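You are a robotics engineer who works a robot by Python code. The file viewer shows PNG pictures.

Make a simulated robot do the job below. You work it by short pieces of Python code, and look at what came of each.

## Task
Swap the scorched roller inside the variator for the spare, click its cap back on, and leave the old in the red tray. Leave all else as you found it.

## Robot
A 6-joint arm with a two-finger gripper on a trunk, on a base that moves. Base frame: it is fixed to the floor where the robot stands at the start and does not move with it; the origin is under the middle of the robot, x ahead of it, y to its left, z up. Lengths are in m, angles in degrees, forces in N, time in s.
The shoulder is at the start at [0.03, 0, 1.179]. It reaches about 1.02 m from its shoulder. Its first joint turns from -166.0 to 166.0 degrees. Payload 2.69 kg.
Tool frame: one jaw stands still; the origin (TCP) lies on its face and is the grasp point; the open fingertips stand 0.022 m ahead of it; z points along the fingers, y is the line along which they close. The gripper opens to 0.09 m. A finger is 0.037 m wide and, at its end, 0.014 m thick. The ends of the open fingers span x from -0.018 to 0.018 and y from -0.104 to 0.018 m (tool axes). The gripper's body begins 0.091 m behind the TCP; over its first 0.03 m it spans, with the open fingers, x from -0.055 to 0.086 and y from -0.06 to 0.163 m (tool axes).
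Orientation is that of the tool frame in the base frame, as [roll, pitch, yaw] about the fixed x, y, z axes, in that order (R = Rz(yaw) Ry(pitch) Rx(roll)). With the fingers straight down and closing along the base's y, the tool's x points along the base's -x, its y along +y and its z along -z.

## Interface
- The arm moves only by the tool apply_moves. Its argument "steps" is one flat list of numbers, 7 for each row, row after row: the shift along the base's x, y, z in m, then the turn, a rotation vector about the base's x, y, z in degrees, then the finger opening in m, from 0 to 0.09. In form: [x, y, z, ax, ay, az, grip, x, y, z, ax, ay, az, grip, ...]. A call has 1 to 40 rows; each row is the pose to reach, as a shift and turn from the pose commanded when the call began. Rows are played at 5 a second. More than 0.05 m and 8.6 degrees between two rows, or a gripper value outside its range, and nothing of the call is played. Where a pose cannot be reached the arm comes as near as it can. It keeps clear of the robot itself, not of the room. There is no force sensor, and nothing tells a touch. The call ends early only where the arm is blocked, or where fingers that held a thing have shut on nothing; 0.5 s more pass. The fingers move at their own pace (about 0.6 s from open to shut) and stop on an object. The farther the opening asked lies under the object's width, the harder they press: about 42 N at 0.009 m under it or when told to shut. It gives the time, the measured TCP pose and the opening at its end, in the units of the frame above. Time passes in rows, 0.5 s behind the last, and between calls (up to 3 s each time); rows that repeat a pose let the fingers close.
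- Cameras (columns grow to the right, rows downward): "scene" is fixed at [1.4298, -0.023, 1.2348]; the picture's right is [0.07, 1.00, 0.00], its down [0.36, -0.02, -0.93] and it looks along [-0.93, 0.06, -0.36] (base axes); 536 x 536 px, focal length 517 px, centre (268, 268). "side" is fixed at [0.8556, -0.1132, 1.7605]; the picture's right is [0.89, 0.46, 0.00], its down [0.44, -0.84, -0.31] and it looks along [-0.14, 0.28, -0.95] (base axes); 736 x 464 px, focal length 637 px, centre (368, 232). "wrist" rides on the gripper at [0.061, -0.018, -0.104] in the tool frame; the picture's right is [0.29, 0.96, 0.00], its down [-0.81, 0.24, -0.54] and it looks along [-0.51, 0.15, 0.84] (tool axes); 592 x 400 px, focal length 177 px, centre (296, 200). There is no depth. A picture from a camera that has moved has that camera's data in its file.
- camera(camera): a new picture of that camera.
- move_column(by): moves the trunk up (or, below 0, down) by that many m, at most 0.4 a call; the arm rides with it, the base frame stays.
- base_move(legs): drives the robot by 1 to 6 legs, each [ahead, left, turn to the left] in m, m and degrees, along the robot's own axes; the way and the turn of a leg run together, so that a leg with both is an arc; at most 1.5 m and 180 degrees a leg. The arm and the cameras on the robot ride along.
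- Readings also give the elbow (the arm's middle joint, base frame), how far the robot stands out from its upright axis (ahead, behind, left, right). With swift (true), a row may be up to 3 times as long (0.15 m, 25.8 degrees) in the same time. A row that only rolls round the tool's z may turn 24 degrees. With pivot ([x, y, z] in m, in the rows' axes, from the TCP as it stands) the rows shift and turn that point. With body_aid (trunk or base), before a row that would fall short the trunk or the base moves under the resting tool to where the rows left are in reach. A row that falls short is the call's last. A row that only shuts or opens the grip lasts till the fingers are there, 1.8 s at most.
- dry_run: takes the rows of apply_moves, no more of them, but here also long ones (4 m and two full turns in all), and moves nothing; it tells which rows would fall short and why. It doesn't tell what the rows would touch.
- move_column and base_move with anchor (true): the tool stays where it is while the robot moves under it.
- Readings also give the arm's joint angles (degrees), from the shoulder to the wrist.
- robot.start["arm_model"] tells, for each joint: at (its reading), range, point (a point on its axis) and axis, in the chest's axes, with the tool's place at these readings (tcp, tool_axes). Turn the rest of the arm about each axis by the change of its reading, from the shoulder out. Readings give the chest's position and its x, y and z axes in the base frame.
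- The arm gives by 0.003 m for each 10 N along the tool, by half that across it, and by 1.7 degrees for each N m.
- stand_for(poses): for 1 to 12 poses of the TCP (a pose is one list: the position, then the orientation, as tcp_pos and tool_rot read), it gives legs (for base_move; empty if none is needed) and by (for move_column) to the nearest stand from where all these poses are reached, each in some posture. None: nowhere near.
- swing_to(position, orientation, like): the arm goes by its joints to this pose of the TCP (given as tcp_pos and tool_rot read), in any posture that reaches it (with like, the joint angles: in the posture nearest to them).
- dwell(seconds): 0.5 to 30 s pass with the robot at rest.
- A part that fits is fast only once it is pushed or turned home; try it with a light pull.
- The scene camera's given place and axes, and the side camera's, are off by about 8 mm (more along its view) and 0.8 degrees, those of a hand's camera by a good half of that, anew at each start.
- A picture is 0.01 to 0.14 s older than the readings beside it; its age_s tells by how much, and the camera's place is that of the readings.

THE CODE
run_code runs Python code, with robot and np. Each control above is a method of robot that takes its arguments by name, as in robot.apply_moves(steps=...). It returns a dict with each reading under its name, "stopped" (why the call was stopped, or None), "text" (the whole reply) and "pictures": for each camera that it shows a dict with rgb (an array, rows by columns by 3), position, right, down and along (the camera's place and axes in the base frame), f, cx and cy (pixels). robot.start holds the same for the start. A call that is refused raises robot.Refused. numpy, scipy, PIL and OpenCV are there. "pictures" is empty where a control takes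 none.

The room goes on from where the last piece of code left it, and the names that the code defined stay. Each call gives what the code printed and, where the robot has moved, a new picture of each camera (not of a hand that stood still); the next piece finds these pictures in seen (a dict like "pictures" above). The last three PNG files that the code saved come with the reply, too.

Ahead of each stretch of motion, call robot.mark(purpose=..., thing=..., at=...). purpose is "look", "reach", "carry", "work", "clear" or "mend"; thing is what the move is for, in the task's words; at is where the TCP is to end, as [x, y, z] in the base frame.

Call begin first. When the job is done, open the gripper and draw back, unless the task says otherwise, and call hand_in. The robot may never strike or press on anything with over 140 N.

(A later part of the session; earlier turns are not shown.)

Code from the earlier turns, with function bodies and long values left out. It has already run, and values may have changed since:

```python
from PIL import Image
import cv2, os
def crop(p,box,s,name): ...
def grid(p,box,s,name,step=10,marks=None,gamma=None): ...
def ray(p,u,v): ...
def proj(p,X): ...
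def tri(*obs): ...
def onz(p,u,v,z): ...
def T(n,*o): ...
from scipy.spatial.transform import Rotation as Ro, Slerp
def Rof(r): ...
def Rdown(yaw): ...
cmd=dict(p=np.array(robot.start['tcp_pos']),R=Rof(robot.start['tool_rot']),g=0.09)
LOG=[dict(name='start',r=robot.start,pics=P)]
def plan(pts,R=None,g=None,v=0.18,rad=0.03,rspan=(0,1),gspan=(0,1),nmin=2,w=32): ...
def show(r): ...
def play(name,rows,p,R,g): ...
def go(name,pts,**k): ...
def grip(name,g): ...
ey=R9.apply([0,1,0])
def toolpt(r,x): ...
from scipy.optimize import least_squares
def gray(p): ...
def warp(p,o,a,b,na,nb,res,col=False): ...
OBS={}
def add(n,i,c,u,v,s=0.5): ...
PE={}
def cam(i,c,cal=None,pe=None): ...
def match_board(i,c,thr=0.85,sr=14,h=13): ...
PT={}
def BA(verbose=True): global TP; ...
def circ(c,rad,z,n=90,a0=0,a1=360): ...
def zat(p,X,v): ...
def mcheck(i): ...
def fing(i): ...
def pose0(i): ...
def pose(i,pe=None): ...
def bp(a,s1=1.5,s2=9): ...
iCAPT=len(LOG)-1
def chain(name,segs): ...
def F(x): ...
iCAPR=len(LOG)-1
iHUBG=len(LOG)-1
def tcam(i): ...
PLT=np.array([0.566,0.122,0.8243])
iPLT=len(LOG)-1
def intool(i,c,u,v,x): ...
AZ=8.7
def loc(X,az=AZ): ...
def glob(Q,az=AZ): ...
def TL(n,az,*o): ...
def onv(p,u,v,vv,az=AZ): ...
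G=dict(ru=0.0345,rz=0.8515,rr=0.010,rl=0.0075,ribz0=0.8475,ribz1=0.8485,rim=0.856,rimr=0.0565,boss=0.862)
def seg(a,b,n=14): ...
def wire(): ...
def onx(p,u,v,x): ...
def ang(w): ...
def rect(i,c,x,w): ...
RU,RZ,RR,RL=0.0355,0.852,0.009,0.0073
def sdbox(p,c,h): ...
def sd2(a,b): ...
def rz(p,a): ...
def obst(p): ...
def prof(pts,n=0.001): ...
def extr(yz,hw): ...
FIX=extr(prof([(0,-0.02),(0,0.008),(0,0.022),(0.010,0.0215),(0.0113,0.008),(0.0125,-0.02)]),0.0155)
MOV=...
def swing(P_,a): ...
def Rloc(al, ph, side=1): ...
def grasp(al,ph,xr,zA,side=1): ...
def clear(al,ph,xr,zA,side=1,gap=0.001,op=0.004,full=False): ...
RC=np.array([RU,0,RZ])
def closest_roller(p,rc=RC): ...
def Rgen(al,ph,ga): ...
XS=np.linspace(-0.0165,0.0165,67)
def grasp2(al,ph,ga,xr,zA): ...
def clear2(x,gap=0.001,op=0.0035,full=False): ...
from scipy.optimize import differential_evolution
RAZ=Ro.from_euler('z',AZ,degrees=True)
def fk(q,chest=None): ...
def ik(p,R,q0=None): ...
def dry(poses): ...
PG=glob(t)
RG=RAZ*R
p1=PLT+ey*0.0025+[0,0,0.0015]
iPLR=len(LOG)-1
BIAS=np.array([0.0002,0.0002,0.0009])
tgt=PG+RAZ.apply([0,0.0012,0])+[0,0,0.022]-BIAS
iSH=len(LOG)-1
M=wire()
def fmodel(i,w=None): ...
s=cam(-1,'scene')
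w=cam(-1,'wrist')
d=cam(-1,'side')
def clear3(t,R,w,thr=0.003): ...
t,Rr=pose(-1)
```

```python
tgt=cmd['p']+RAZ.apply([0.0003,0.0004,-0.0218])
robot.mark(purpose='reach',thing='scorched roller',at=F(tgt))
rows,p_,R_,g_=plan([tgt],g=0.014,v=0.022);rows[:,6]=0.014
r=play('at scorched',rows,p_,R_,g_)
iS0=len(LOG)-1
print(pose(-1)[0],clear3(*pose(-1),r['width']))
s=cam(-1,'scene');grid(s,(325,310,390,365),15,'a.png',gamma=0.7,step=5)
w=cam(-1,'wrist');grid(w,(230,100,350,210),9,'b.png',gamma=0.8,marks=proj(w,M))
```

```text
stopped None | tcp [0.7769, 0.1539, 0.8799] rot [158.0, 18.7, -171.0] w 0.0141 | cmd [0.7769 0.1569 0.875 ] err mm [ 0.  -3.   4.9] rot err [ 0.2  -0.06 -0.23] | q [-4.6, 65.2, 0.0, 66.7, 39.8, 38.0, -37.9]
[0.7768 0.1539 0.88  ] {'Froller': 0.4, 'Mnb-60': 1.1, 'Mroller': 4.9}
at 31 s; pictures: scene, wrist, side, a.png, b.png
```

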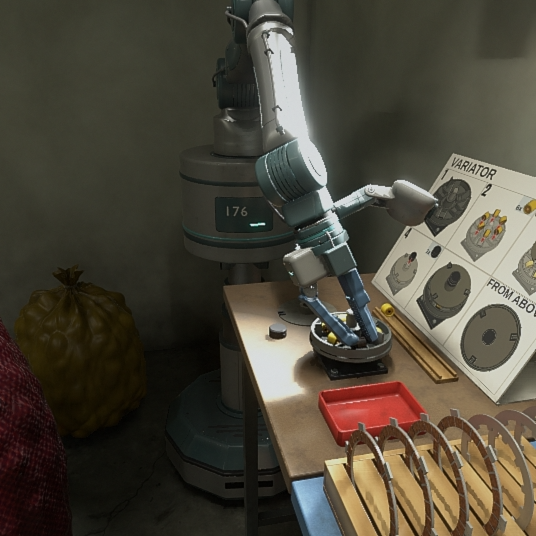

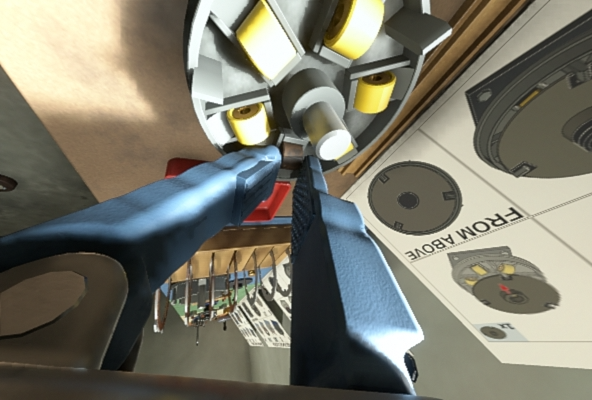

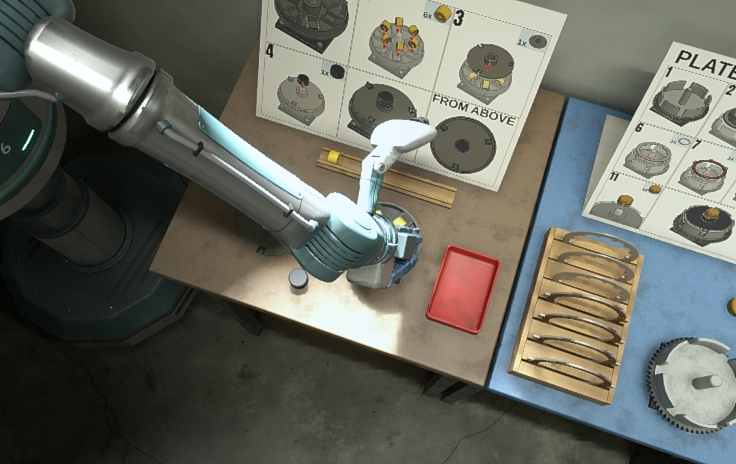

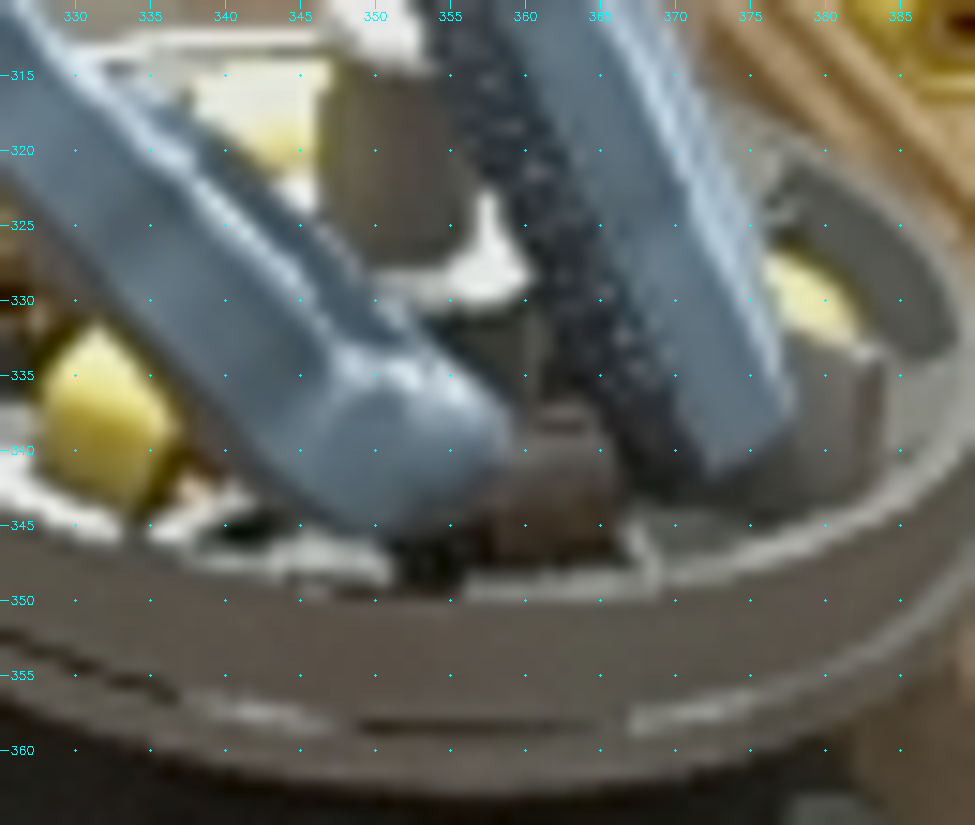

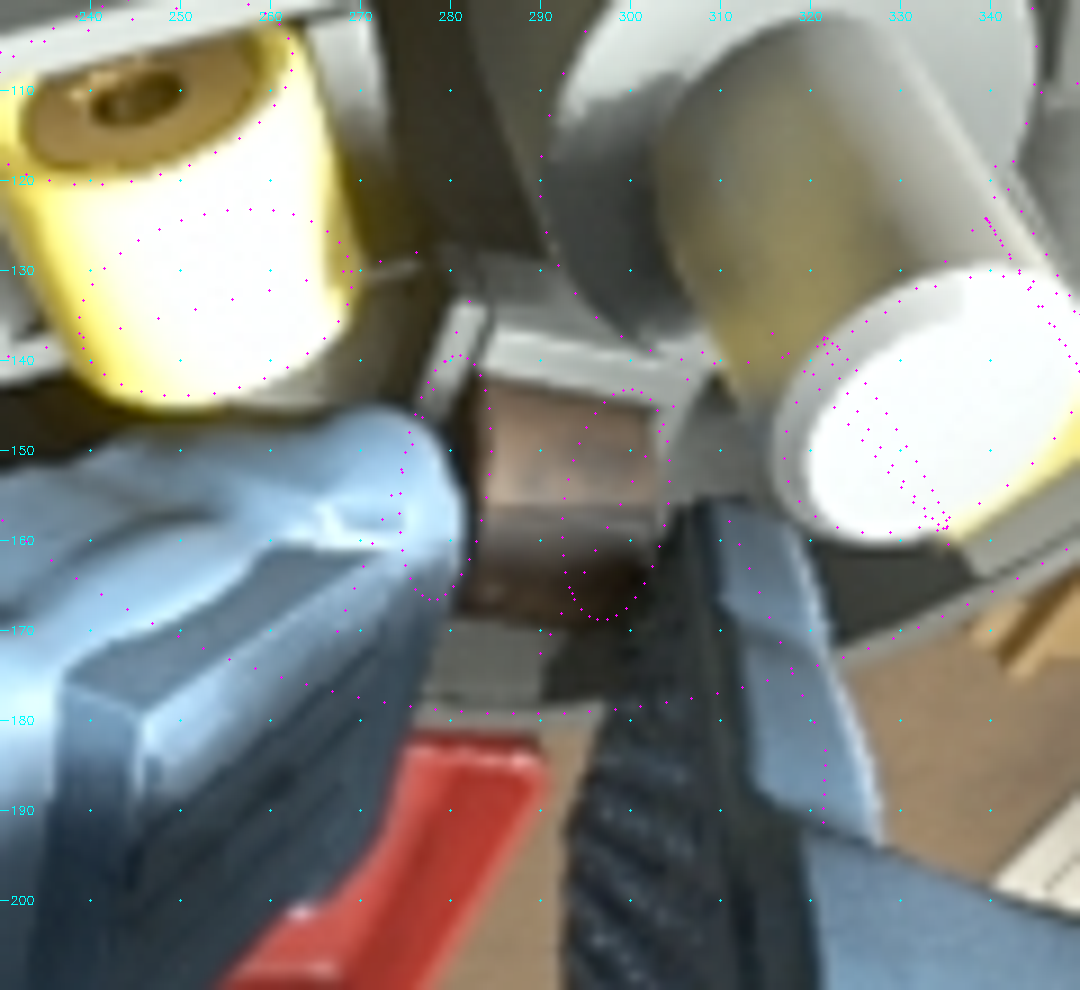

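```python
def rectF(i,c,x):
    t,Rr=pose(i);p=cam(i,c)
    y,z=np.meshgrid(np.arange(-0.01,0.03,0.0001),np.arange(-0.04,0.03,0.0001))
    X=t+Rr.apply(np.stack([np.full(y.shape,x),y,z],-1).reshape(-1,3));uv=(proj(p,X)-0.5).astype(np.float32).reshape(*y.shape,2)
    im=cv2.remap((255*(np.asarray(p['rgb'])/255.)**0.55).astype(np.uint8),uv[...,0],uv[...,1],cv2.INTER_CUBIC)[:700,:400].copy()
    for k in range(0,400,50):
        for j in range(0,700,50): cv2.circle(im,(k,j),1,(255,0,255),-1);cv2.putText(im,str(-40+j//10),(0,j+4),0,0.35,(255,255,0))
        cv2.putText(im,str(-10+k//10),(k,10),0,0.35,(255,255,0))
    v=Rr.inv().apply(t-p['position']);print(i,'view dir per unit x',v/v[0])
    return im
Image.fromarray(np.hstack([rectF(i,'scene',0) for i in(0,iCAPT,iCAPR,iPLT)])).save('a.png')
Image.fromarray(np.hstack([rectF(i,'scene',0) for i in(1,iSH,iS0)])).save('b.png')
for i in(iSH,iS0): print((pose0(i)[1]*RG.inv()).as_rotvec(degrees=True))
print(clear3(*pose(-1),r['width'],thr=0.007))
d=cam(-1,'side');grid(d,(385,205,435,265),15,'c.png',gamma=0.8,step=5)
```

```text
0 view dir per unit x [ 1.     -0.3531  0.2348]
5 view dir per unit x [1.     0.273  0.5402]
6 view dir per unit x [1.     0.2764 0.5396]
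10 view dir per unit x [1.     0.3388 0.4955]
1 view dir per unit x [1.     0.4645 0.3905]
12 view dir per unit x [1.     0.3145 0.3185]
13 view dir per unit x [1.     0.2984 0.3341]
[-0.1562  0.0359 -0.1632]
[ 0.0915 -0.0521 -0.2332]
{'Ffin': 3.8, 'Frib0': 5.9, 'Froller': 0.4, 'Mrim': 4.7, 'Mnb-60': 1.1, 'Mrib-60': 4.9, 'Mrib0': 6.8, 'Mroller': 4.9}
at 31 s; pictures: a.png, b.png, c.png
```

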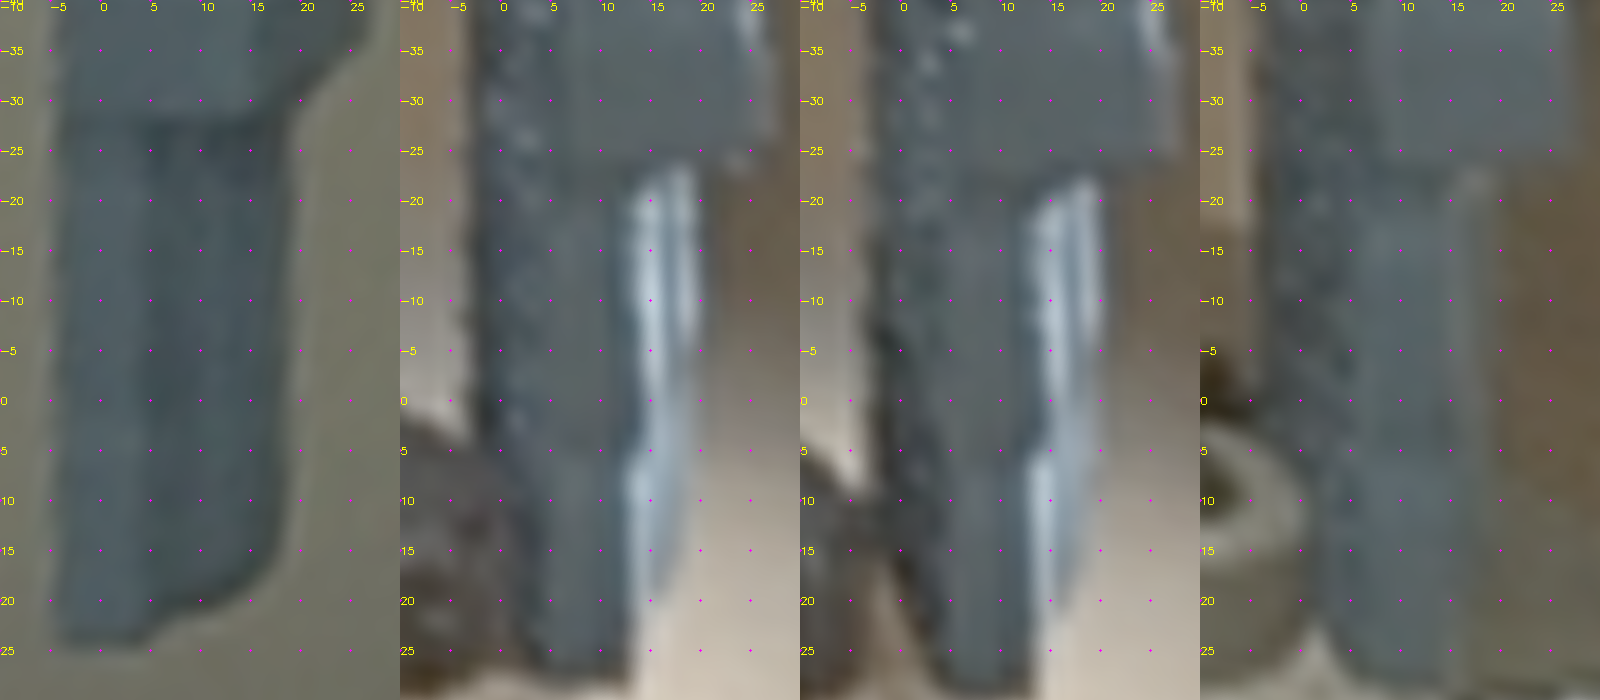

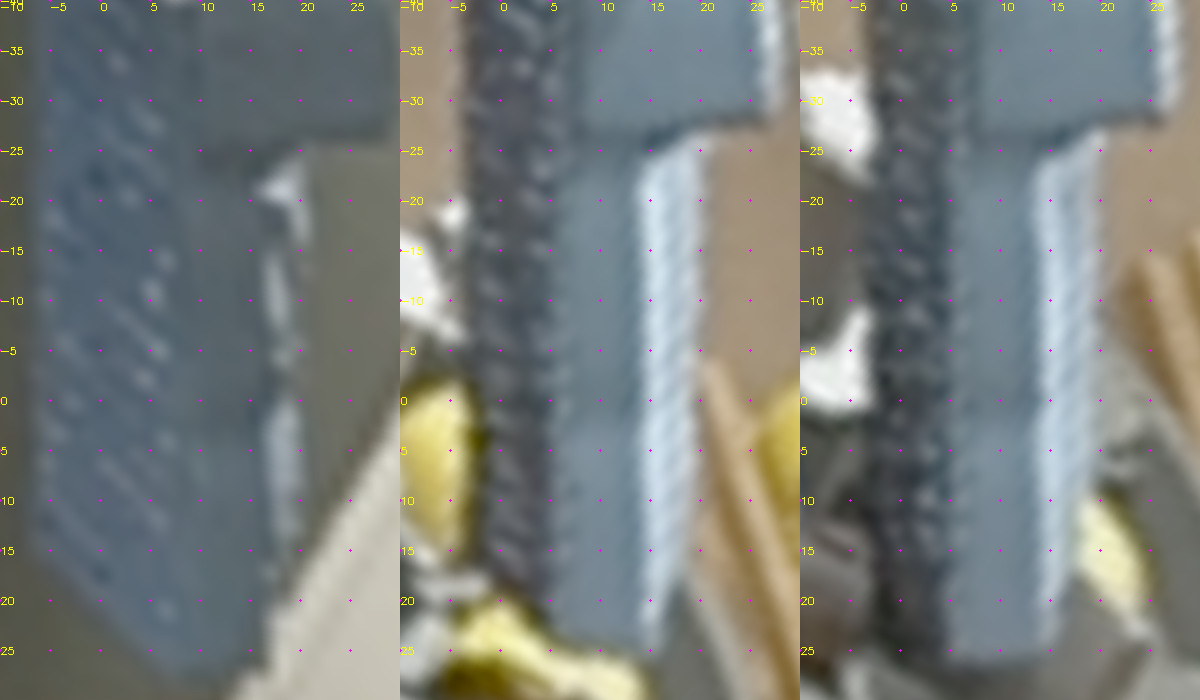

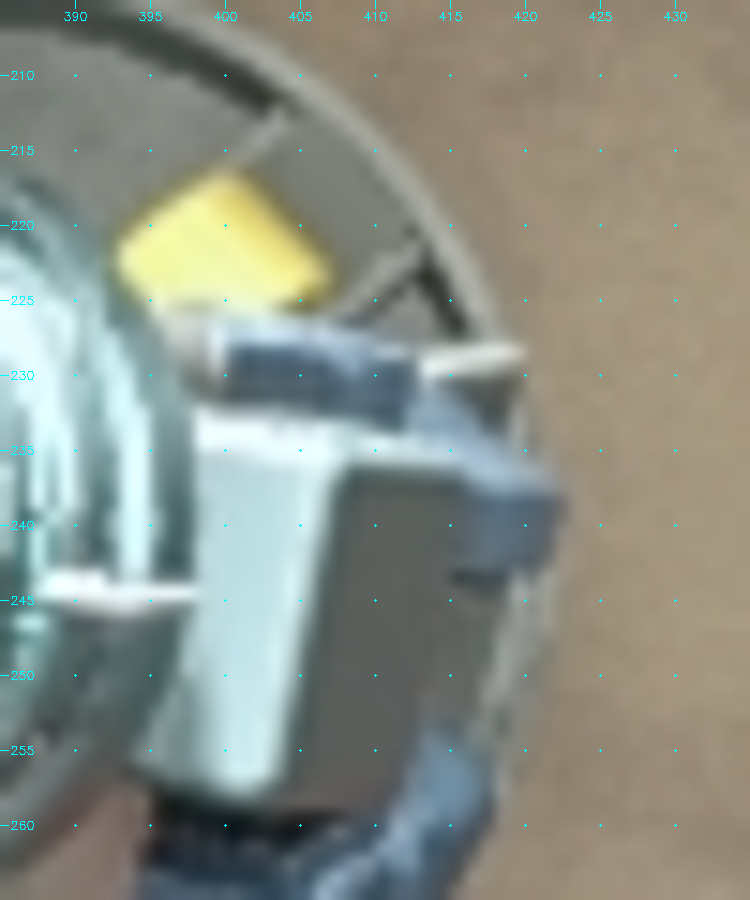

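```python
def mkfix(htip=0.0065):
    o=[]
    for z in np.r_[np.arange(-0.024,0.02,0.002),0.0212]:
        h=np.interp(z,[-0.03,0.005,0.0212],[0.009,0.009,htip]);xs=np.linspace(-0.0152,0.0152,21);yb=0.009+h*(1-(xs/0.0152)**2)
        for f in ((0,1) if z<0.021 else np.linspace(0,1,9)): o.append(np.c_[xs,f*yb,np.full(21,z)])
        for sg in(-1,1): o.append(np.c_[np.full(3,sg*0.0152),[0.002,0.0045,0.007],np.full(3,z)])
    return np.vstack(o)
for ht in(0.005,0.0065,0.008):
    FIX=mkfix(ht);print(ht,clear3(*pose(-1),r['width'],thr=0.004))
t,Rr=pose(-1);FIX=mkfix();q=loc(t+Rr.apply(FIX));k=obst(q)['fin'].argmin();print(FIX[k],q[k])
def rects(i,c,z,name):
    p=cam(i,c);o=glob([-0.005,0.045,z])
    im=warp(p,o,RAZ.apply([1,0,0]),RAZ.apply([0,-1,0]),700,900,0.0001,col=True).copy()
    for k in range(0,700,50):
        for j in range(0,900,50): cv2.circle(im,(k,j),1,(255,0,255),-1);cv2.putText(im,str(45-j//10),(0,j+4),0,0.4,(0,255,255))
        cv2.putText(im,str(-5+k//10),(k,10),0,0.4,(0,255,255))
    return im
Image.fromarray(np.hstack([rects(iPLT,'side',0.8715,''),rects(iPLT,'side',0.852,'')])).save('a.png')
w=cam(iSH,'wrist')
print('fin3 inner top',loc(onz(w,397,35.5,0.8718),AZ+150),'fin1',loc(onz(w,215.5,78.5,0.8718),AZ-90),loc(onz(w,188,70.5,0.8718),AZ-90))
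w=cam(iHUBG,'wrist');print([loc(onz(w,*uv,0.8718),AZ+150) for uv in((330.5,121),(333.5,124.5),(344.5,107.5),(347.5,111))])
```

```text
0.005 {'Ffin': 0.3, 'Froller': 0.3, 'Mnb-60': 1.1, 'Mroller': 4.9}
0.0065 {'Ffin': -0.6, 'Froller': 0.3, 'Mnb-60': 1.1, 'Mroller': 4.9}
0.008 {'Ffin': -1.6, 'Froller': 0.3, 'Mnb-60': 1.1, 'Mroller': 4.9}
[0.0015 0.0154 0.0212] [0.0414 0.0232 0.8663]
fin3 inner top [ 0.0468 -0.0005  0.8718] fin1 [0.0468 0.0004 0.8718] [0.0568 0.0007 0.8718]
[array([0.0456, 0.001 , 0.8718]), array([ 0.0457, -0.0018,  0.8718]), array([0.0557, 0.0013, 0.8718]), array([ 0.056 , -0.0014,  0.8718])]
at 31 s; pictures: a.png
```

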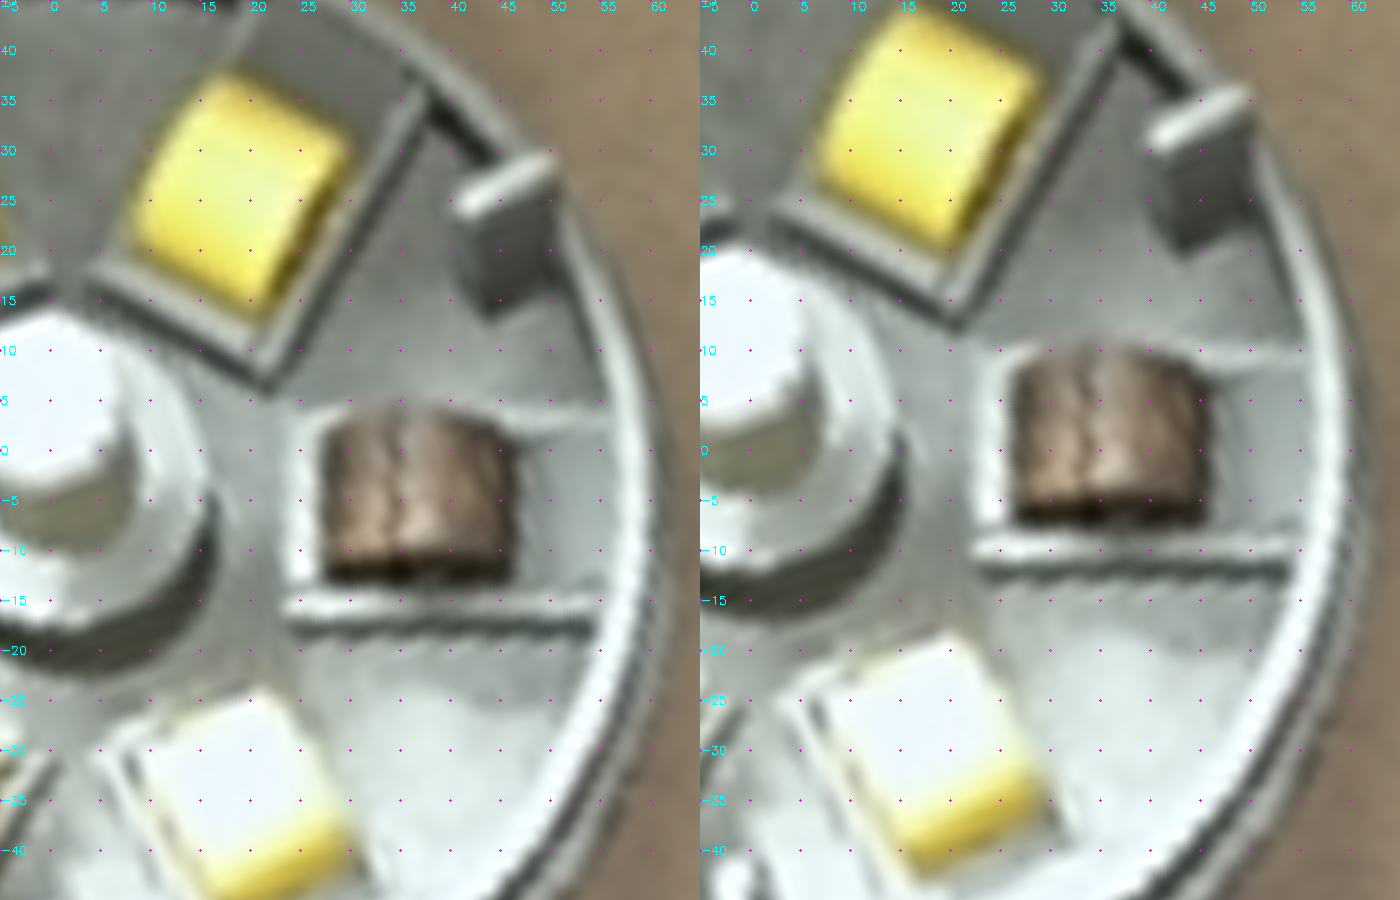

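```python
FIX=mkfix(0.0057)
import time
def Rgen(al,ph,ga,side=1): return Rloc(al,ph,side)*Ro.from_euler('y',ga,degrees=True)
def grasp2(al,ph,ga,xr,zA,side=1):
    R=Rgen(al,ph,ga,side);up=Ro.from_euler('y',-ph,degrees=True).apply([0,0,1])
    A=RC+[0,side*RL,0]+up*RR;t=A-R.apply([xr,0,zA]);Rm=R.as_matrix()
    lo,hi=0,22
    for _ in range(10):
        a=(lo+hi)/2;Q=t+swing(np.c_[XS,np.full(67,-0.05),np.full(67,0.008)],a)@Rm.T
        Bc=closest_roller(Q);dd=np.linalg.norm(Q-Bc,axis=1)
        if dd.min()<0.008:hi=a
        else:lo=a
    m=dd<dd.min()+0.00015;B=Bc[m].mean(0);n=B-Q[m].mean(0);n/=np.linalg.norm(n)
    L=(A-B)/np.linalg.norm(A-B)
    return R,t,a,np.degrees(np.arccos(L@n)),np.degrees(np.arccos(L@Rm[:,1])),B-RC
FIXs=FIX[FIX[:,2]>-0.012];MOVs=MOV[MOV[:,2]>-0.012]
def clear2(x,side=1,gap=0.0008,op=0.003,full=False):
    R,t,a,f1,f2,B=grasp2(*x,side);t2=t+[0,side*gap,0];Rm=R.as_matrix().T
    f=obst(t2+FIXs@Rm);m=obst(np.r_[t+swing(MOVs,a)@Rm,t2+swing(MOVs,a-np.degrees(op/0.09))@Rm])
    o={'F'+k:v.min() for k,v in f.items()};o.update({'M'+k:v.min() for k,v in m.items()})
    if full: return {k:round(float(v)*1000,1) for k,v in o.items() if v<0.003},round(a,1),round(float(f1),1),round(float(f2),1),B
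    return min(o.values()),f1,f2
t0=time.time()
for side,pr in((1,(0,70)),(1,(-70,0)),(-1,(0,70)),(-1,(-70,0))):
    def cost(x):
        c,f1,f2=clear2(x,side);return -c*1000+0.3*max(0,f1-20)+0.3*max(0,f2-25)
    s_=differential_evolution(cost,[(5,45),pr,(-50,50),(-0.0115,0.0115),(0.006,0.019)],maxiter=30,popsize=9,seed=2,polish=False)
    R=Rgen(*s_.x[:3],side);print(side,s_.x,'axis',R.apply([0,0,1]),clear2(s_.x,side,full=True),round(time.time()-t0))
```

```text
1 [ 21.1667   1.0031 -17.4349   0.0111   0.0136] axis [ 0.3152  0.3445 -0.8843] ({'Ffin': -0.3, 'Mrim': 1.1, 'Mnb-60': -0.4, 'Mrib0': 2.3}, 18.5, 20.4, 24.1, array([-0.0054, -0.0073,  0.0072])) 3
1 [ 17.6134 -17.3528  11.4576  -0.011    0.0132] axis [-0.4682  0.2966 -0.8324] ({'Ffin': 2.0, 'Frib0': 2.1, 'Mrim': 2.5, 'Mnb-60': 1.9, 'Mrib0': 2.2}, 18.7, 20.5, 19.1, array([ 0.0054, -0.0073,  0.007 ])) 6
-1 [22.7425 42.2128 -9.28   -0.011   0.0139] axis [ 0.4921 -0.3815 -0.7825] ({'Frib0': 0.8, 'Mfin': -1.3, 'Mrib0': 1.2, 'Mnb60': -0.4, 'Mrib60': 2.5}, 18.8, 15.7, 23.4, array([-0.003 ,  0.0073,  0.0083])) 8
-1 [ 13.9592 -21.037   -7.661    0.0111   0.0092] axis [-0.4697 -0.2391 -0.8498] ({'Fboss': 0.2, 'Fnb-60': -0.2, 'Frib0': 0.5, 'Mrim': 2.0, 'Mfin': -1.3, 'Mrib0': 0.6, 'Mnb60': -0.4}, 17.6, 14.2, 15.6, array([0.0059, 0.0073, 0.0058])) 11
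at 31 s; pictures: none, as the robot has not moved
```

```python
def depth(x):
    R,t,a,f1,f2,B=grasp2(*x);up=Ro.from_euler('y',-x[1],degrees=True).apply([0,0,1])
    Q=t+R.apply(swing(np.c_[XS,np.full(67,-0.05),np.full(67,0.008)],a));return RR-np.hypot(Q[:,0]-RU,Q[:,2]-RZ).min()
for dl in(-0.001,0,0.001):
  for xm in(0.0105,0.012):
    def cost(x):
        c,f1,f2=clear2(x,op=0.0035);return -c*1000+2*max(0,dl-depth(x))*1000+0.3*max(0,f2-22)
    s_=differential_evolution(cost,[(8,30),(-55,-5),(-15,15),(-xm,0),(0.006,0.017)],maxiter=35,popsize=9,seed=3,polish=False)
    R=Rgen(*s_.x[:3]);print(dl,s_.x,'axis',R.apply([0,0,1]),round(depth(s_.x)*1000,1),clear2(s_.x,op=0.0035,full=True))
w=cam(0,'wrist');d=cam(0,'side');s=cam(0,'scene')
print('leg foot',onz(w,356,107,0),onz(w,360,103,0))
print('base',onz(w,400,70,0.12),onz(d,195,290,0.12))
for z in(0.2,0.4,0.6): print('sack',z,onz(w,278,80,z),onz(w,262,0,z),onz(w,210,133,z))
print('sack',tri((w,278,80),(s,67,460)),tri((w,250,120),(s,67,460)),tri((w,270,30),(s,67,460)))
grid(w,(250,0,592,260),3.5,'a.png',step=20,gamma=0.5)
grid(d,(0,140,330,400),3.5,'b.png',step=20,gamma=0.5)
```

```text
-0.001 [ 16.5295 -17.5379  13.6779  -0.0104   0.0119] axis [-0.5062  0.2764 -0.8169] -1.0 ({'Ffin': 1.4, 'Frib0': 0.9, 'Fnb60': 2.8, 'Mrim': 0.9, 'Mnb-60': 0.8, 'Mrib0': 1.2}, 18.1, 17.2, 20.0, array([ 0.0064, -0.0073,  0.0062]))
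-0.001 [ 16.4765 -19.4037  14.1128  -0.0119   0.0119] axis [-0.5389  0.2751 -0.7962] -1.0 ({'Ffin': 1.8, 'Frib0': 1.6, 'Mrim': 1.6, 'Mnb-60': 1.6, 'Mrib0': 1.7}, 18.1, 15.6, 19.3, array([ 0.0063, -0.0073,  0.0064]))
0 [ 14.7642 -20.021   12.8244  -0.0105   0.0104] axis [-0.5314  0.2485 -0.8099] 0.0 ({'Fboss': 2.5, 'Ffin': 0.6, 'Frib0': 0.5, 'Fnb60': 1.4, 'Mrim': 0.6, 'Mnb-60': 0.5, 'Mrib0': 0.5}, 17.8, 17.2, 19.8, array([ 0.0069, -0.0073,  0.0056]))
0 [ 16.4872 -20.6335  14.7258  -0.012    0.0111] axis [-0.5647  0.2745 -0.7783] -0.0 ({'Ffin': 1.4, 'Frib0': 1.1, 'Fnb60': 3.0, 'Mrim': 1.2, 'Mnb-60': 1.0, 'Mrib0': 1.1}, 17.9, 17.4, 20.7, array([ 0.007 , -0.0073,  0.0056]))
0.001 [ 12.6885 -21.1703  13.5025  -0.0102   0.0088] axis [-0.5603  0.2136 -0.8003] 1.0 ({'Fboss': 1.8, 'Ffin': 0.3, 'Frib0': 0.3, 'Fnb60': 0.3, 'Mrim': 0.4, 'Mnb-60': 0.4, 'Mrib0': 0.2}, 17.5, 21.8, 20.8, array([ 0.0076, -0.0073,  0.0043]))
0.001 [ 14.2564 -22.6103  13.6585  -0.0117   0.0094] axis [-0.5801  0.2393 -0.7786] 1.1 ({'Fboss': 2.9, 'Ffin': 0.7, 'Frib0': 0.6, 'Fnb60': 1.0, 'Mrim': 1.4, 'Mnb-60': 0.7, 'Mrib0': 0.6}, 17.5, 18.8, 18.4, array([ 0.0069, -0.0073,  0.0047]))
leg foot [ 0.4483 -0.0105  0.    ] [0.4242 0.0016 0.    ]
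base [0.2565 0.074  0.12  ] [0.2778 0.0074 0.12  ]
sack 0.2 [ 0.4524 -0.4401  0.2   ] [ 0.2395 -0.55    0.2   ] [ 0.7589 -0.7095  0.2   ]
sack 0.4 [ 0.4529 -0.423   0.4   ] [ 0.2865 -0.5088  0.4   ] [ 0.6923 -0.6335  0.4   ]
sack 0.6 [ 0.4533 -0.4059  0.6   ] [ 0.3336 -0.4677  0.6   ] [ 0.6257 -0.5574  0.6   ]
sack (array([ 0.4519, -0.4219,  0.3822]), [0.002825145629853745, 0.0028251456298536703]) (array([ 0.5709, -0.4247,  0.489 ]), [0.05264734426614205, 0.052647344266142135]) (array([ 0.315 , -0.4863,  0.2612]), [0.01056413676513611, 0.01056413676513608])
at 31 s; pictures: a.png, b.png
```

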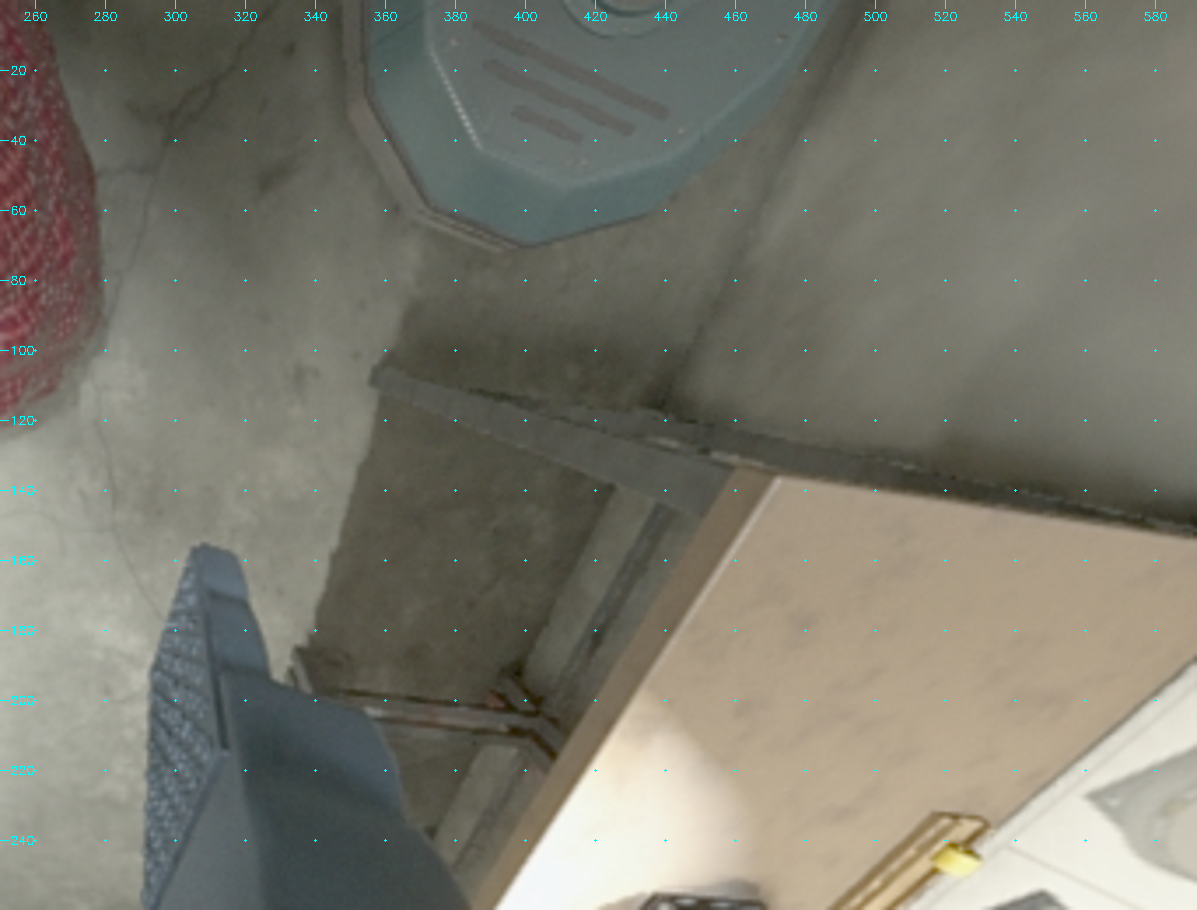

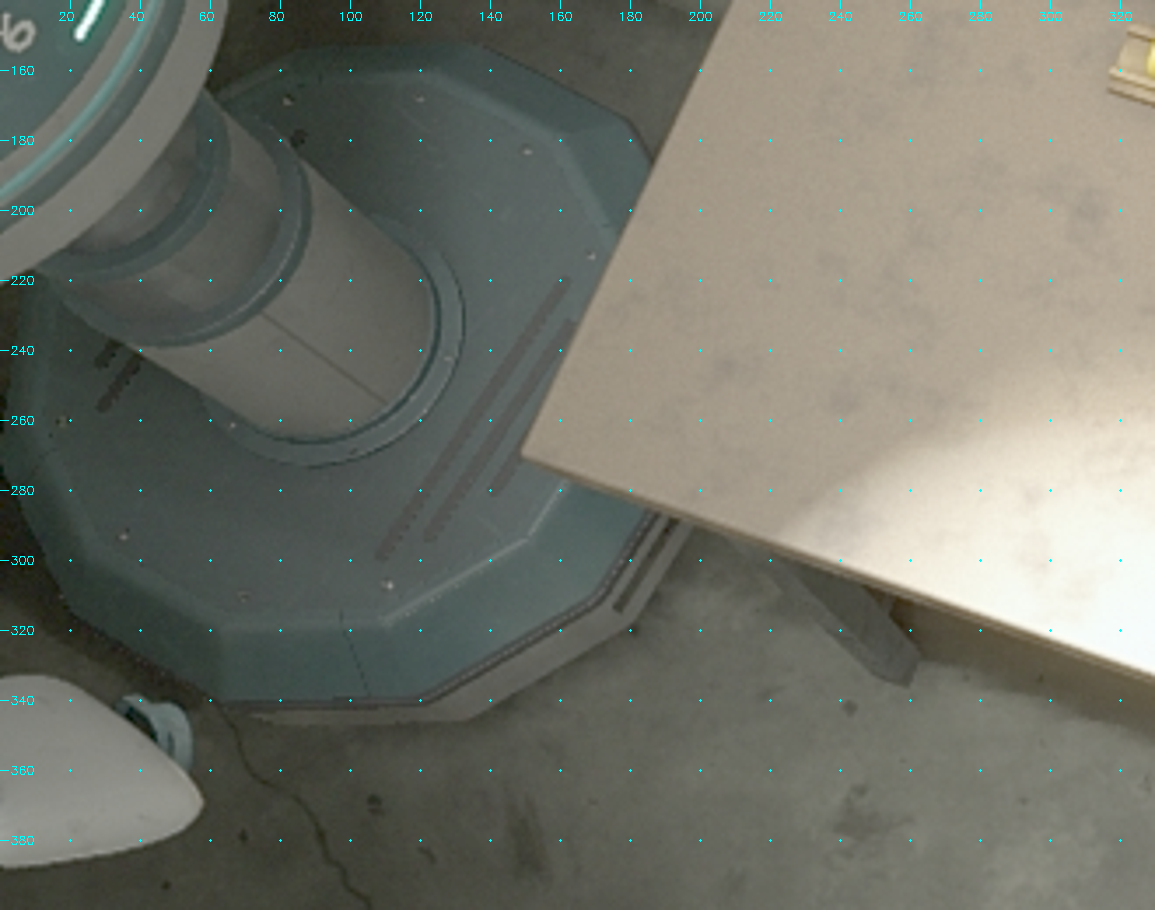

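```python
for ga in(0,5,10):
  for tot in (25,30,35):
    def mk(y): return [y[0],-(tot-ga),ga,y[1],y[2]]
    def cost(y):
        x=mk(y);c,f1,f2=clear2(x,op=0.0035);return -c*1000+2*max(0,-0.001-depth(x))*1000+0.3*max(0,f2-22)
    s_=differential_evolution(cost,[(8,30),(-0.0115,-0.005),(0.006,0.017)],maxiter=20,popsize=8,seed=3,polish=False)
    x=mk(s_.x);R,t,*_=grasp2(*x);q,c=ik(glob(t)-[0.135,0,0],RAZ*R,[-5,70,0,40,20,90,-5])
    print(np.array(x),round(depth(x)*1000,1),clear2(x,op=0.0035,full=True)[:4],q,c)
```

```text
[ 16.3867 -25.       0.      -0.0095   0.0116] -1.0 ({'Fboss': 2.0, 'Ffin': 0.5, 'Frib0': 0.3, 'Fnb60': 1.4, 'Mrim': 1.7, 'Mnb-60': 0.3, 'Mrib0': 1.4}, 18.2, 9.6, 15.4) [-8.3 71.2  0.  55.5 16.6 78.9 -3.7] 0.0
[ 19.2888 -30.       0.      -0.0114   0.0126] -1.0 ({'Ffin': 0.8, 'Frib0': 1.2, 'Mrim': 1.9, 'Mnb-60': 0.8, 'Mrib0': 1.4}, 18.5, 9.7, 18.3) [-7.3 75.5  0.  47.8 18.7 87.3 -2.2] 0.0
[ 22.1614 -35.       0.      -0.0112   0.0135] -1.0 ({'Ffin': 0.7, 'Frib0': 1.6, 'Mrim': 0.7, 'Mnb-60': 1.5, 'Mrib0': 0.8}, 18.8, 9.5, 21.3) [-6.4 81.3  0.  37.4 21.1 96.6  0.5] 0.0
[ 14.6868 -20.       5.      -0.0096   0.0111] -1.0 ({'Fboss': 0.6, 'Ffin': 0.6, 'Frib0': 0.3, 'Fnb60': 0.5, 'Mrim': 1.7, 'Mnb-60': 0.3, 'Mrib0': 1.6}, 18.1, 10.8, 14.5) [-8.8 71.1  0.  55.4 15.  79.  -4.2] 0.0
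[ 17.1937 -25.       5.      -0.0115   0.012 ] -1.0 ({'Ffin': 1.0, 'Frib0': 1.0, 'Fnb60': 2.9, 'Mrim': 2.0, 'Mnb-60': 0.9, 'Mrib0': 1.6}, 18.3, 11.0, 16.9) [-8.  75.5  0.  47.4 16.9 87.6 -3. ] 0.0
[ 21.0804 -30.       5.      -0.0115   0.0132] -1.0 ({'Ffin': 1.0, 'Frib0': 1.9, 'Mrim': 1.0, 'Mnb-60': 1.5, 'Mrib0': 1.0}, 18.7, 11.7, 20.9) [-6.8 81.5  0.  36.8 20.1 97.2 -1. ] 0.0
[ 14.8502 -15.      10.      -0.0076   0.0112] -1.0 ({'Fboss': 1.1, 'Ffin': 0.4, 'Frib0': 0.4, 'Fnb60': 0.8, 'Mrim': 0.2, 'Mnb-60': 0.2, 'Mrib0': 1.0}, 18.1, 14.4, 17.1) [-8.8 71.5  0.  54.7 15.  79.5 -5.4] 0.0
[ 16.0982 -20.      10.      -0.0114   0.0117] -1.0 ({'Fboss': 2.7, 'Ffin': 1.6, 'Frib0': 1.0, 'Fnb60': 2.3, 'Mrim': 2.0, 'Mnb-60': 0.9, 'Mrib0': 1.7}, 18.2, 13.8, 17.9) [-8.4 75.5  0.  47.2 15.8 87.8 -3.8] 0.0
[ 19.4024 -25.      10.      -0.0115   0.0127] -0.9 ({'Ffin': 1.3, 'Frib0': 1.8, 'Mrim': 1.0, 'Mnb-60': 1.4, 'Mrib0': 1.0}, 18.4, 14.1, 20.6) [-7.3 81.7  0.  36.1 18.5 97.7 -2.1] 0.0
at 31 s; pictures: none, as the robot has not moved
```

```python
XG=[17.5,-23.5,8,-0.0115,0.0121];print(clear2(XG,op=0.0035,full=True),depth(XG))
R,t,aG,*_=grasp2(*XG);PG2=glob(t);RG2=RAZ*R
t,Rr=pose(-1)
for k in(0.002,0.005,0.01,0.02): print(k,clear3(t+RAZ.apply([0.05*k,-0.12*k,k]),Rr,0.0141,thr=0.004))
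p1=t-BIAS+[0,0,0.001];p2=t+RAZ.apply([0.001,-0.0025,0.02]);p3=t+RAZ.apply([0.001,-0.005,0.065])
Rm=Slerp([0,1],Ro.concatenate([RG,RG2]))(0.3)
print(dry([(p2,RG),(p3,Rm)]))
robot.mark(purpose='mend',thing='scorched roller',at=F(p3))
r=chain('lift clear',[dict(pts=[p1,p2,p3],R=Rm,rspan=(0.4,1),v=0.06,rad=[0.001,0.005])])
r=robot.base_move(legs=[[0.125,0,0]],anchor=True);print(r['text'])
def snap(name,r):
    pics={c:robot.camera(camera=c)['pictures'][c] for c in('scene','side','wrist')}
    LOG.append(dict(name=name,r=r,pics=pics,cmd=dict(cmd)));show(r)
snap('base moved',r);iB=len(LOG)-1
w=cam(-1,'wrist');grid(w,(200,20,420,200),5,'b.png',marks=proj(w,M))
```

```text
({'Ffin': 1.2, 'Frib0': 1.3, 'Mrim': 1.6, 'Mnb-60': 1.1, 'Mrib0': 1.5}, 18.3, 12.8, 18.4, array([ 0.0058, -0.0073,  0.0067])) -0.0009753080925810117
0.002 {'Ffin': -0.0, 'Froller': 1.2, 'Mnb-60': 1.6, 'Mroller': 5.5}
0.005 {'Ffin': 0.4, 'Froller': 1.8, 'Mnb-60': 2.9, 'Mroller': 7.1}
0.01 {'Ffin': 3.7, 'Froller': 6.2, 'Mroller': 10.2}
0.02 {'Froller': 15.8, 'Mroller': 18.0}
every row is in reach
stopped None | tcp [0.7788, 0.1492, 0.9464] rot [159.6, 3.8, -169.7] w 0.0141 | cmd [0.7786 0.1491 0.945 ] err mm [0.2 0.1 1.4] rot err [-0.27 -0.14  0.05] | q [-4.9, 67.8, 0.0, 47.3, 22.9, 64.7, -15.8]
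clock: 36.7
tcp_pos: [0.779, 0.1496, 0.9459]
tool_rot: [159.5, 3.9, -169.7]
width: 0.0141
joint angles: [-6.0, 49.3, 0.0, 86.7, 29.6, 45.5, -26.2]
elbow: [0.4877, 0.036, 1.4141]
trunk travel left (down, up): [-0.248, 0.292]
robot x, y, heading: [0.1285, -0.0012, 0.2]
stands out: [0.711, 0.27, 0.277, 0.27]
chest position: [0.129, 0.0005, 1.1792]
chest axes: [[1.0, 0.0, -0.0043], [0.0, 1.0, -0.0004], [0.0043, 0.0004, 1.0]]
stopped None | tcp [0.779, 0.1496, 0.9459] rot [159.5, 3.9, -169.7] w 0.0141 | cmd [0.7786 0.1491 0.945 ] err mm [0.4 0.5 0.9] rot err [-0.16 -0.22  0.05] | q [-6.0, 49.3, 0.0, 86.7, 29.6, 45.5, -26.2]
at 37 s; pictures: scene, wrist, side, b.png
```

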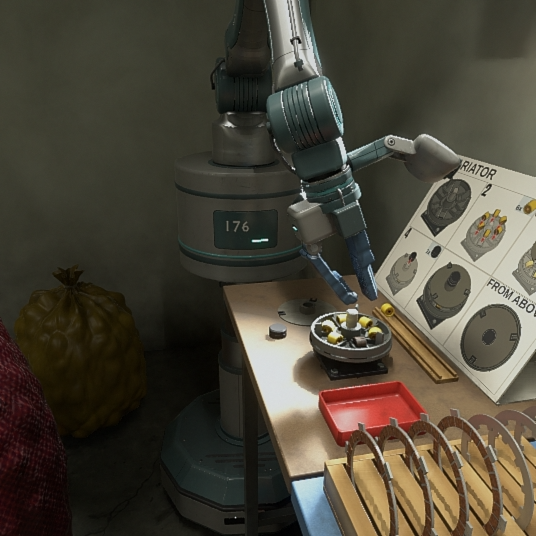

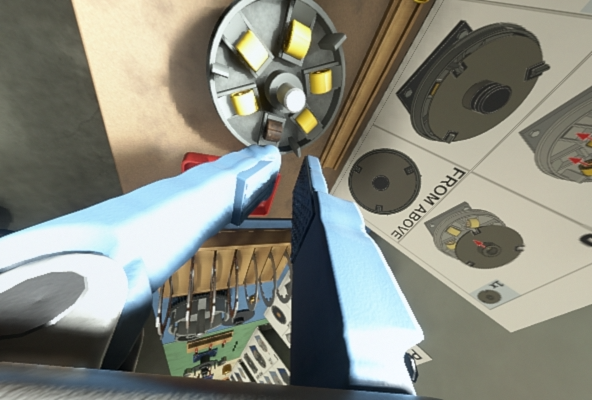

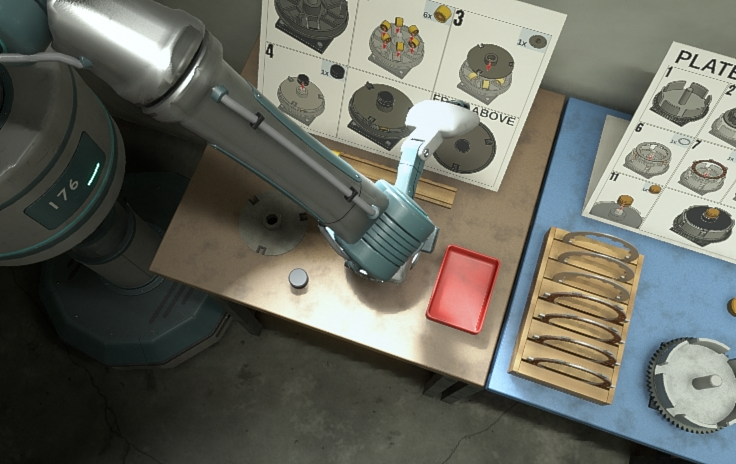

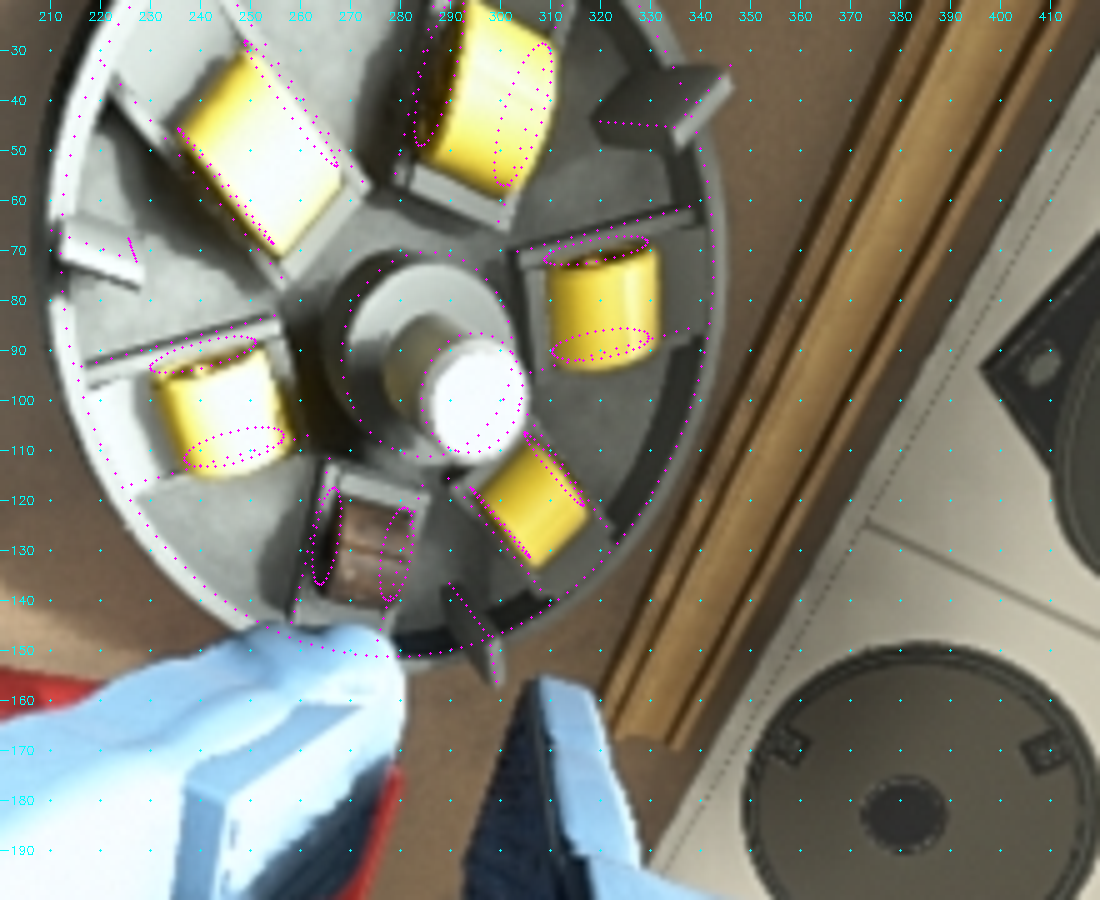

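```python
def vloc(i,extra=(),verbose=True):
    if i<0:i+=len(LOG)
    for it in range(2):
        match_board(i,'wrist')
        ob=[(PT[n],*OBS[n].pop((i,'wrist'))) for n in list(OBS) if n[0]=='b' and n in PT and (i,'wrist') in OBS[n]]+[tuple(e) for e in extra]
        for n in OBS:
            if n[0]=='b':OBS[n].pop((i,'wrist'),None)
        if not ob: print('no features');return
        X=np.array([o[0] for o in ob]);U=np.array([o[1:3] for o in ob]);Sg=np.array([o[3] for o in ob])[:,None]
        def f(e): return np.r_[((proj(cam(i,'wrist',None,{i:e}),X)-U)/Sg).ravel(),e[:3]/0.002,e[3:]/np.radians(0.15)]
        s=least_squares(f,PE.get(i,np.zeros(6)),loss='cauchy',f_scale=2,x_scale=0.001);PE[i]=s.x
    t,Rr=pose(i)
    if verbose: print(LOG[i]['name'],'n',len(ob),'medres',round(np.median(np.abs(s.fun)),2),'vis-read',np.round(s.x[:3]*1000,1),np.round(np.degrees(s.x[3:]),2),'vis-cmd',np.round((t-LOG[i]['cmd']['p'])*1000,1),np.round((Rr*LOG[i]['cmd']['R'].inv()).as_rotvec(degrees=True),2))
    return t-LOG[i]['cmd']['p']
vloc(iB-1);b=vloc(iB,[(PT['shaft'],295.5,101,0.4)]);vloc(iHUBG,[(PT['shaft'],275,180.3,0.4)]);vloc(iS0)
w=cam(iB,'wrist');grid(w,(200,20,420,200),5,'b.png',marks=proj(w,M))
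for k in(0,0.002,0.005,0.008,0.012,0.016,0.022): print(k,clear3(PG2+RAZ.apply([0,0.0008,k]),RG2,0.0141,thr=0.003))
print(np.interp(-aG,-ang(np.linspace(0,0.03,31)),np.linspace(0,0.03,31)))
```

```text
lift clear n 18 medres 0.24 vis-read [-0.1 -0.8 -0.7] [ 0.03  0.08 -0.01] vis-cmd [ 0.3 -0.6  0.7] [-0.32 -0.06 -0.04]
base moved n 19 medres 0.27 vis-read [-0.8 -0.9 -0.5] [ 0.07  0.04 -0.12] vis-cmd [-0.5 -0.2  0.6] [-0.19 -0.16 -0.13]
grip hub n 9 medres 0.31 vis-read [-0.5  0.6 -0.1] [-0.04  0.07 -0.01] vis-cmd [0.6 1.  1. ] [-0.06  0.08  0.09]
at scorched n 13 medres 0.15 vis-read [-0.2  0.3  0.2] [0.05 0.02 0.01] vis-cmd [-0.3 -2.7  5.2] [ 0.14 -0.03 -0.23]
0 {'Ffin': 1.2, 'Frib0': 1.3, 'Froller': 0.8, 'Mrim': 1.7, 'Mnb-60': 1.3, 'Mrib0': 1.5, 'Mroller': 1.8}
0.002 {'Ffin': 1.6, 'Froller': 1.4, 'Mnb-60': 2.8, 'Mroller': 1.9}
0.005 {'Ffin': 1.9, 'Froller': 2.1, 'Mroller': 2.6}
0.008 {'Ffin': 2.2, 'Froller': 3.0, 'Mroller': 3.6}
0.012 {'Ffin': 2.9, 'Froller': 4.3, 'Mroller': 5.6}
0.016 {'Froller': 7.1, 'Mroller': 8.2}
0.022 {'Froller': 12.6, 'Mroller': 13.1}
0.011015111019736845
at 37 s; pictures: b.png
```

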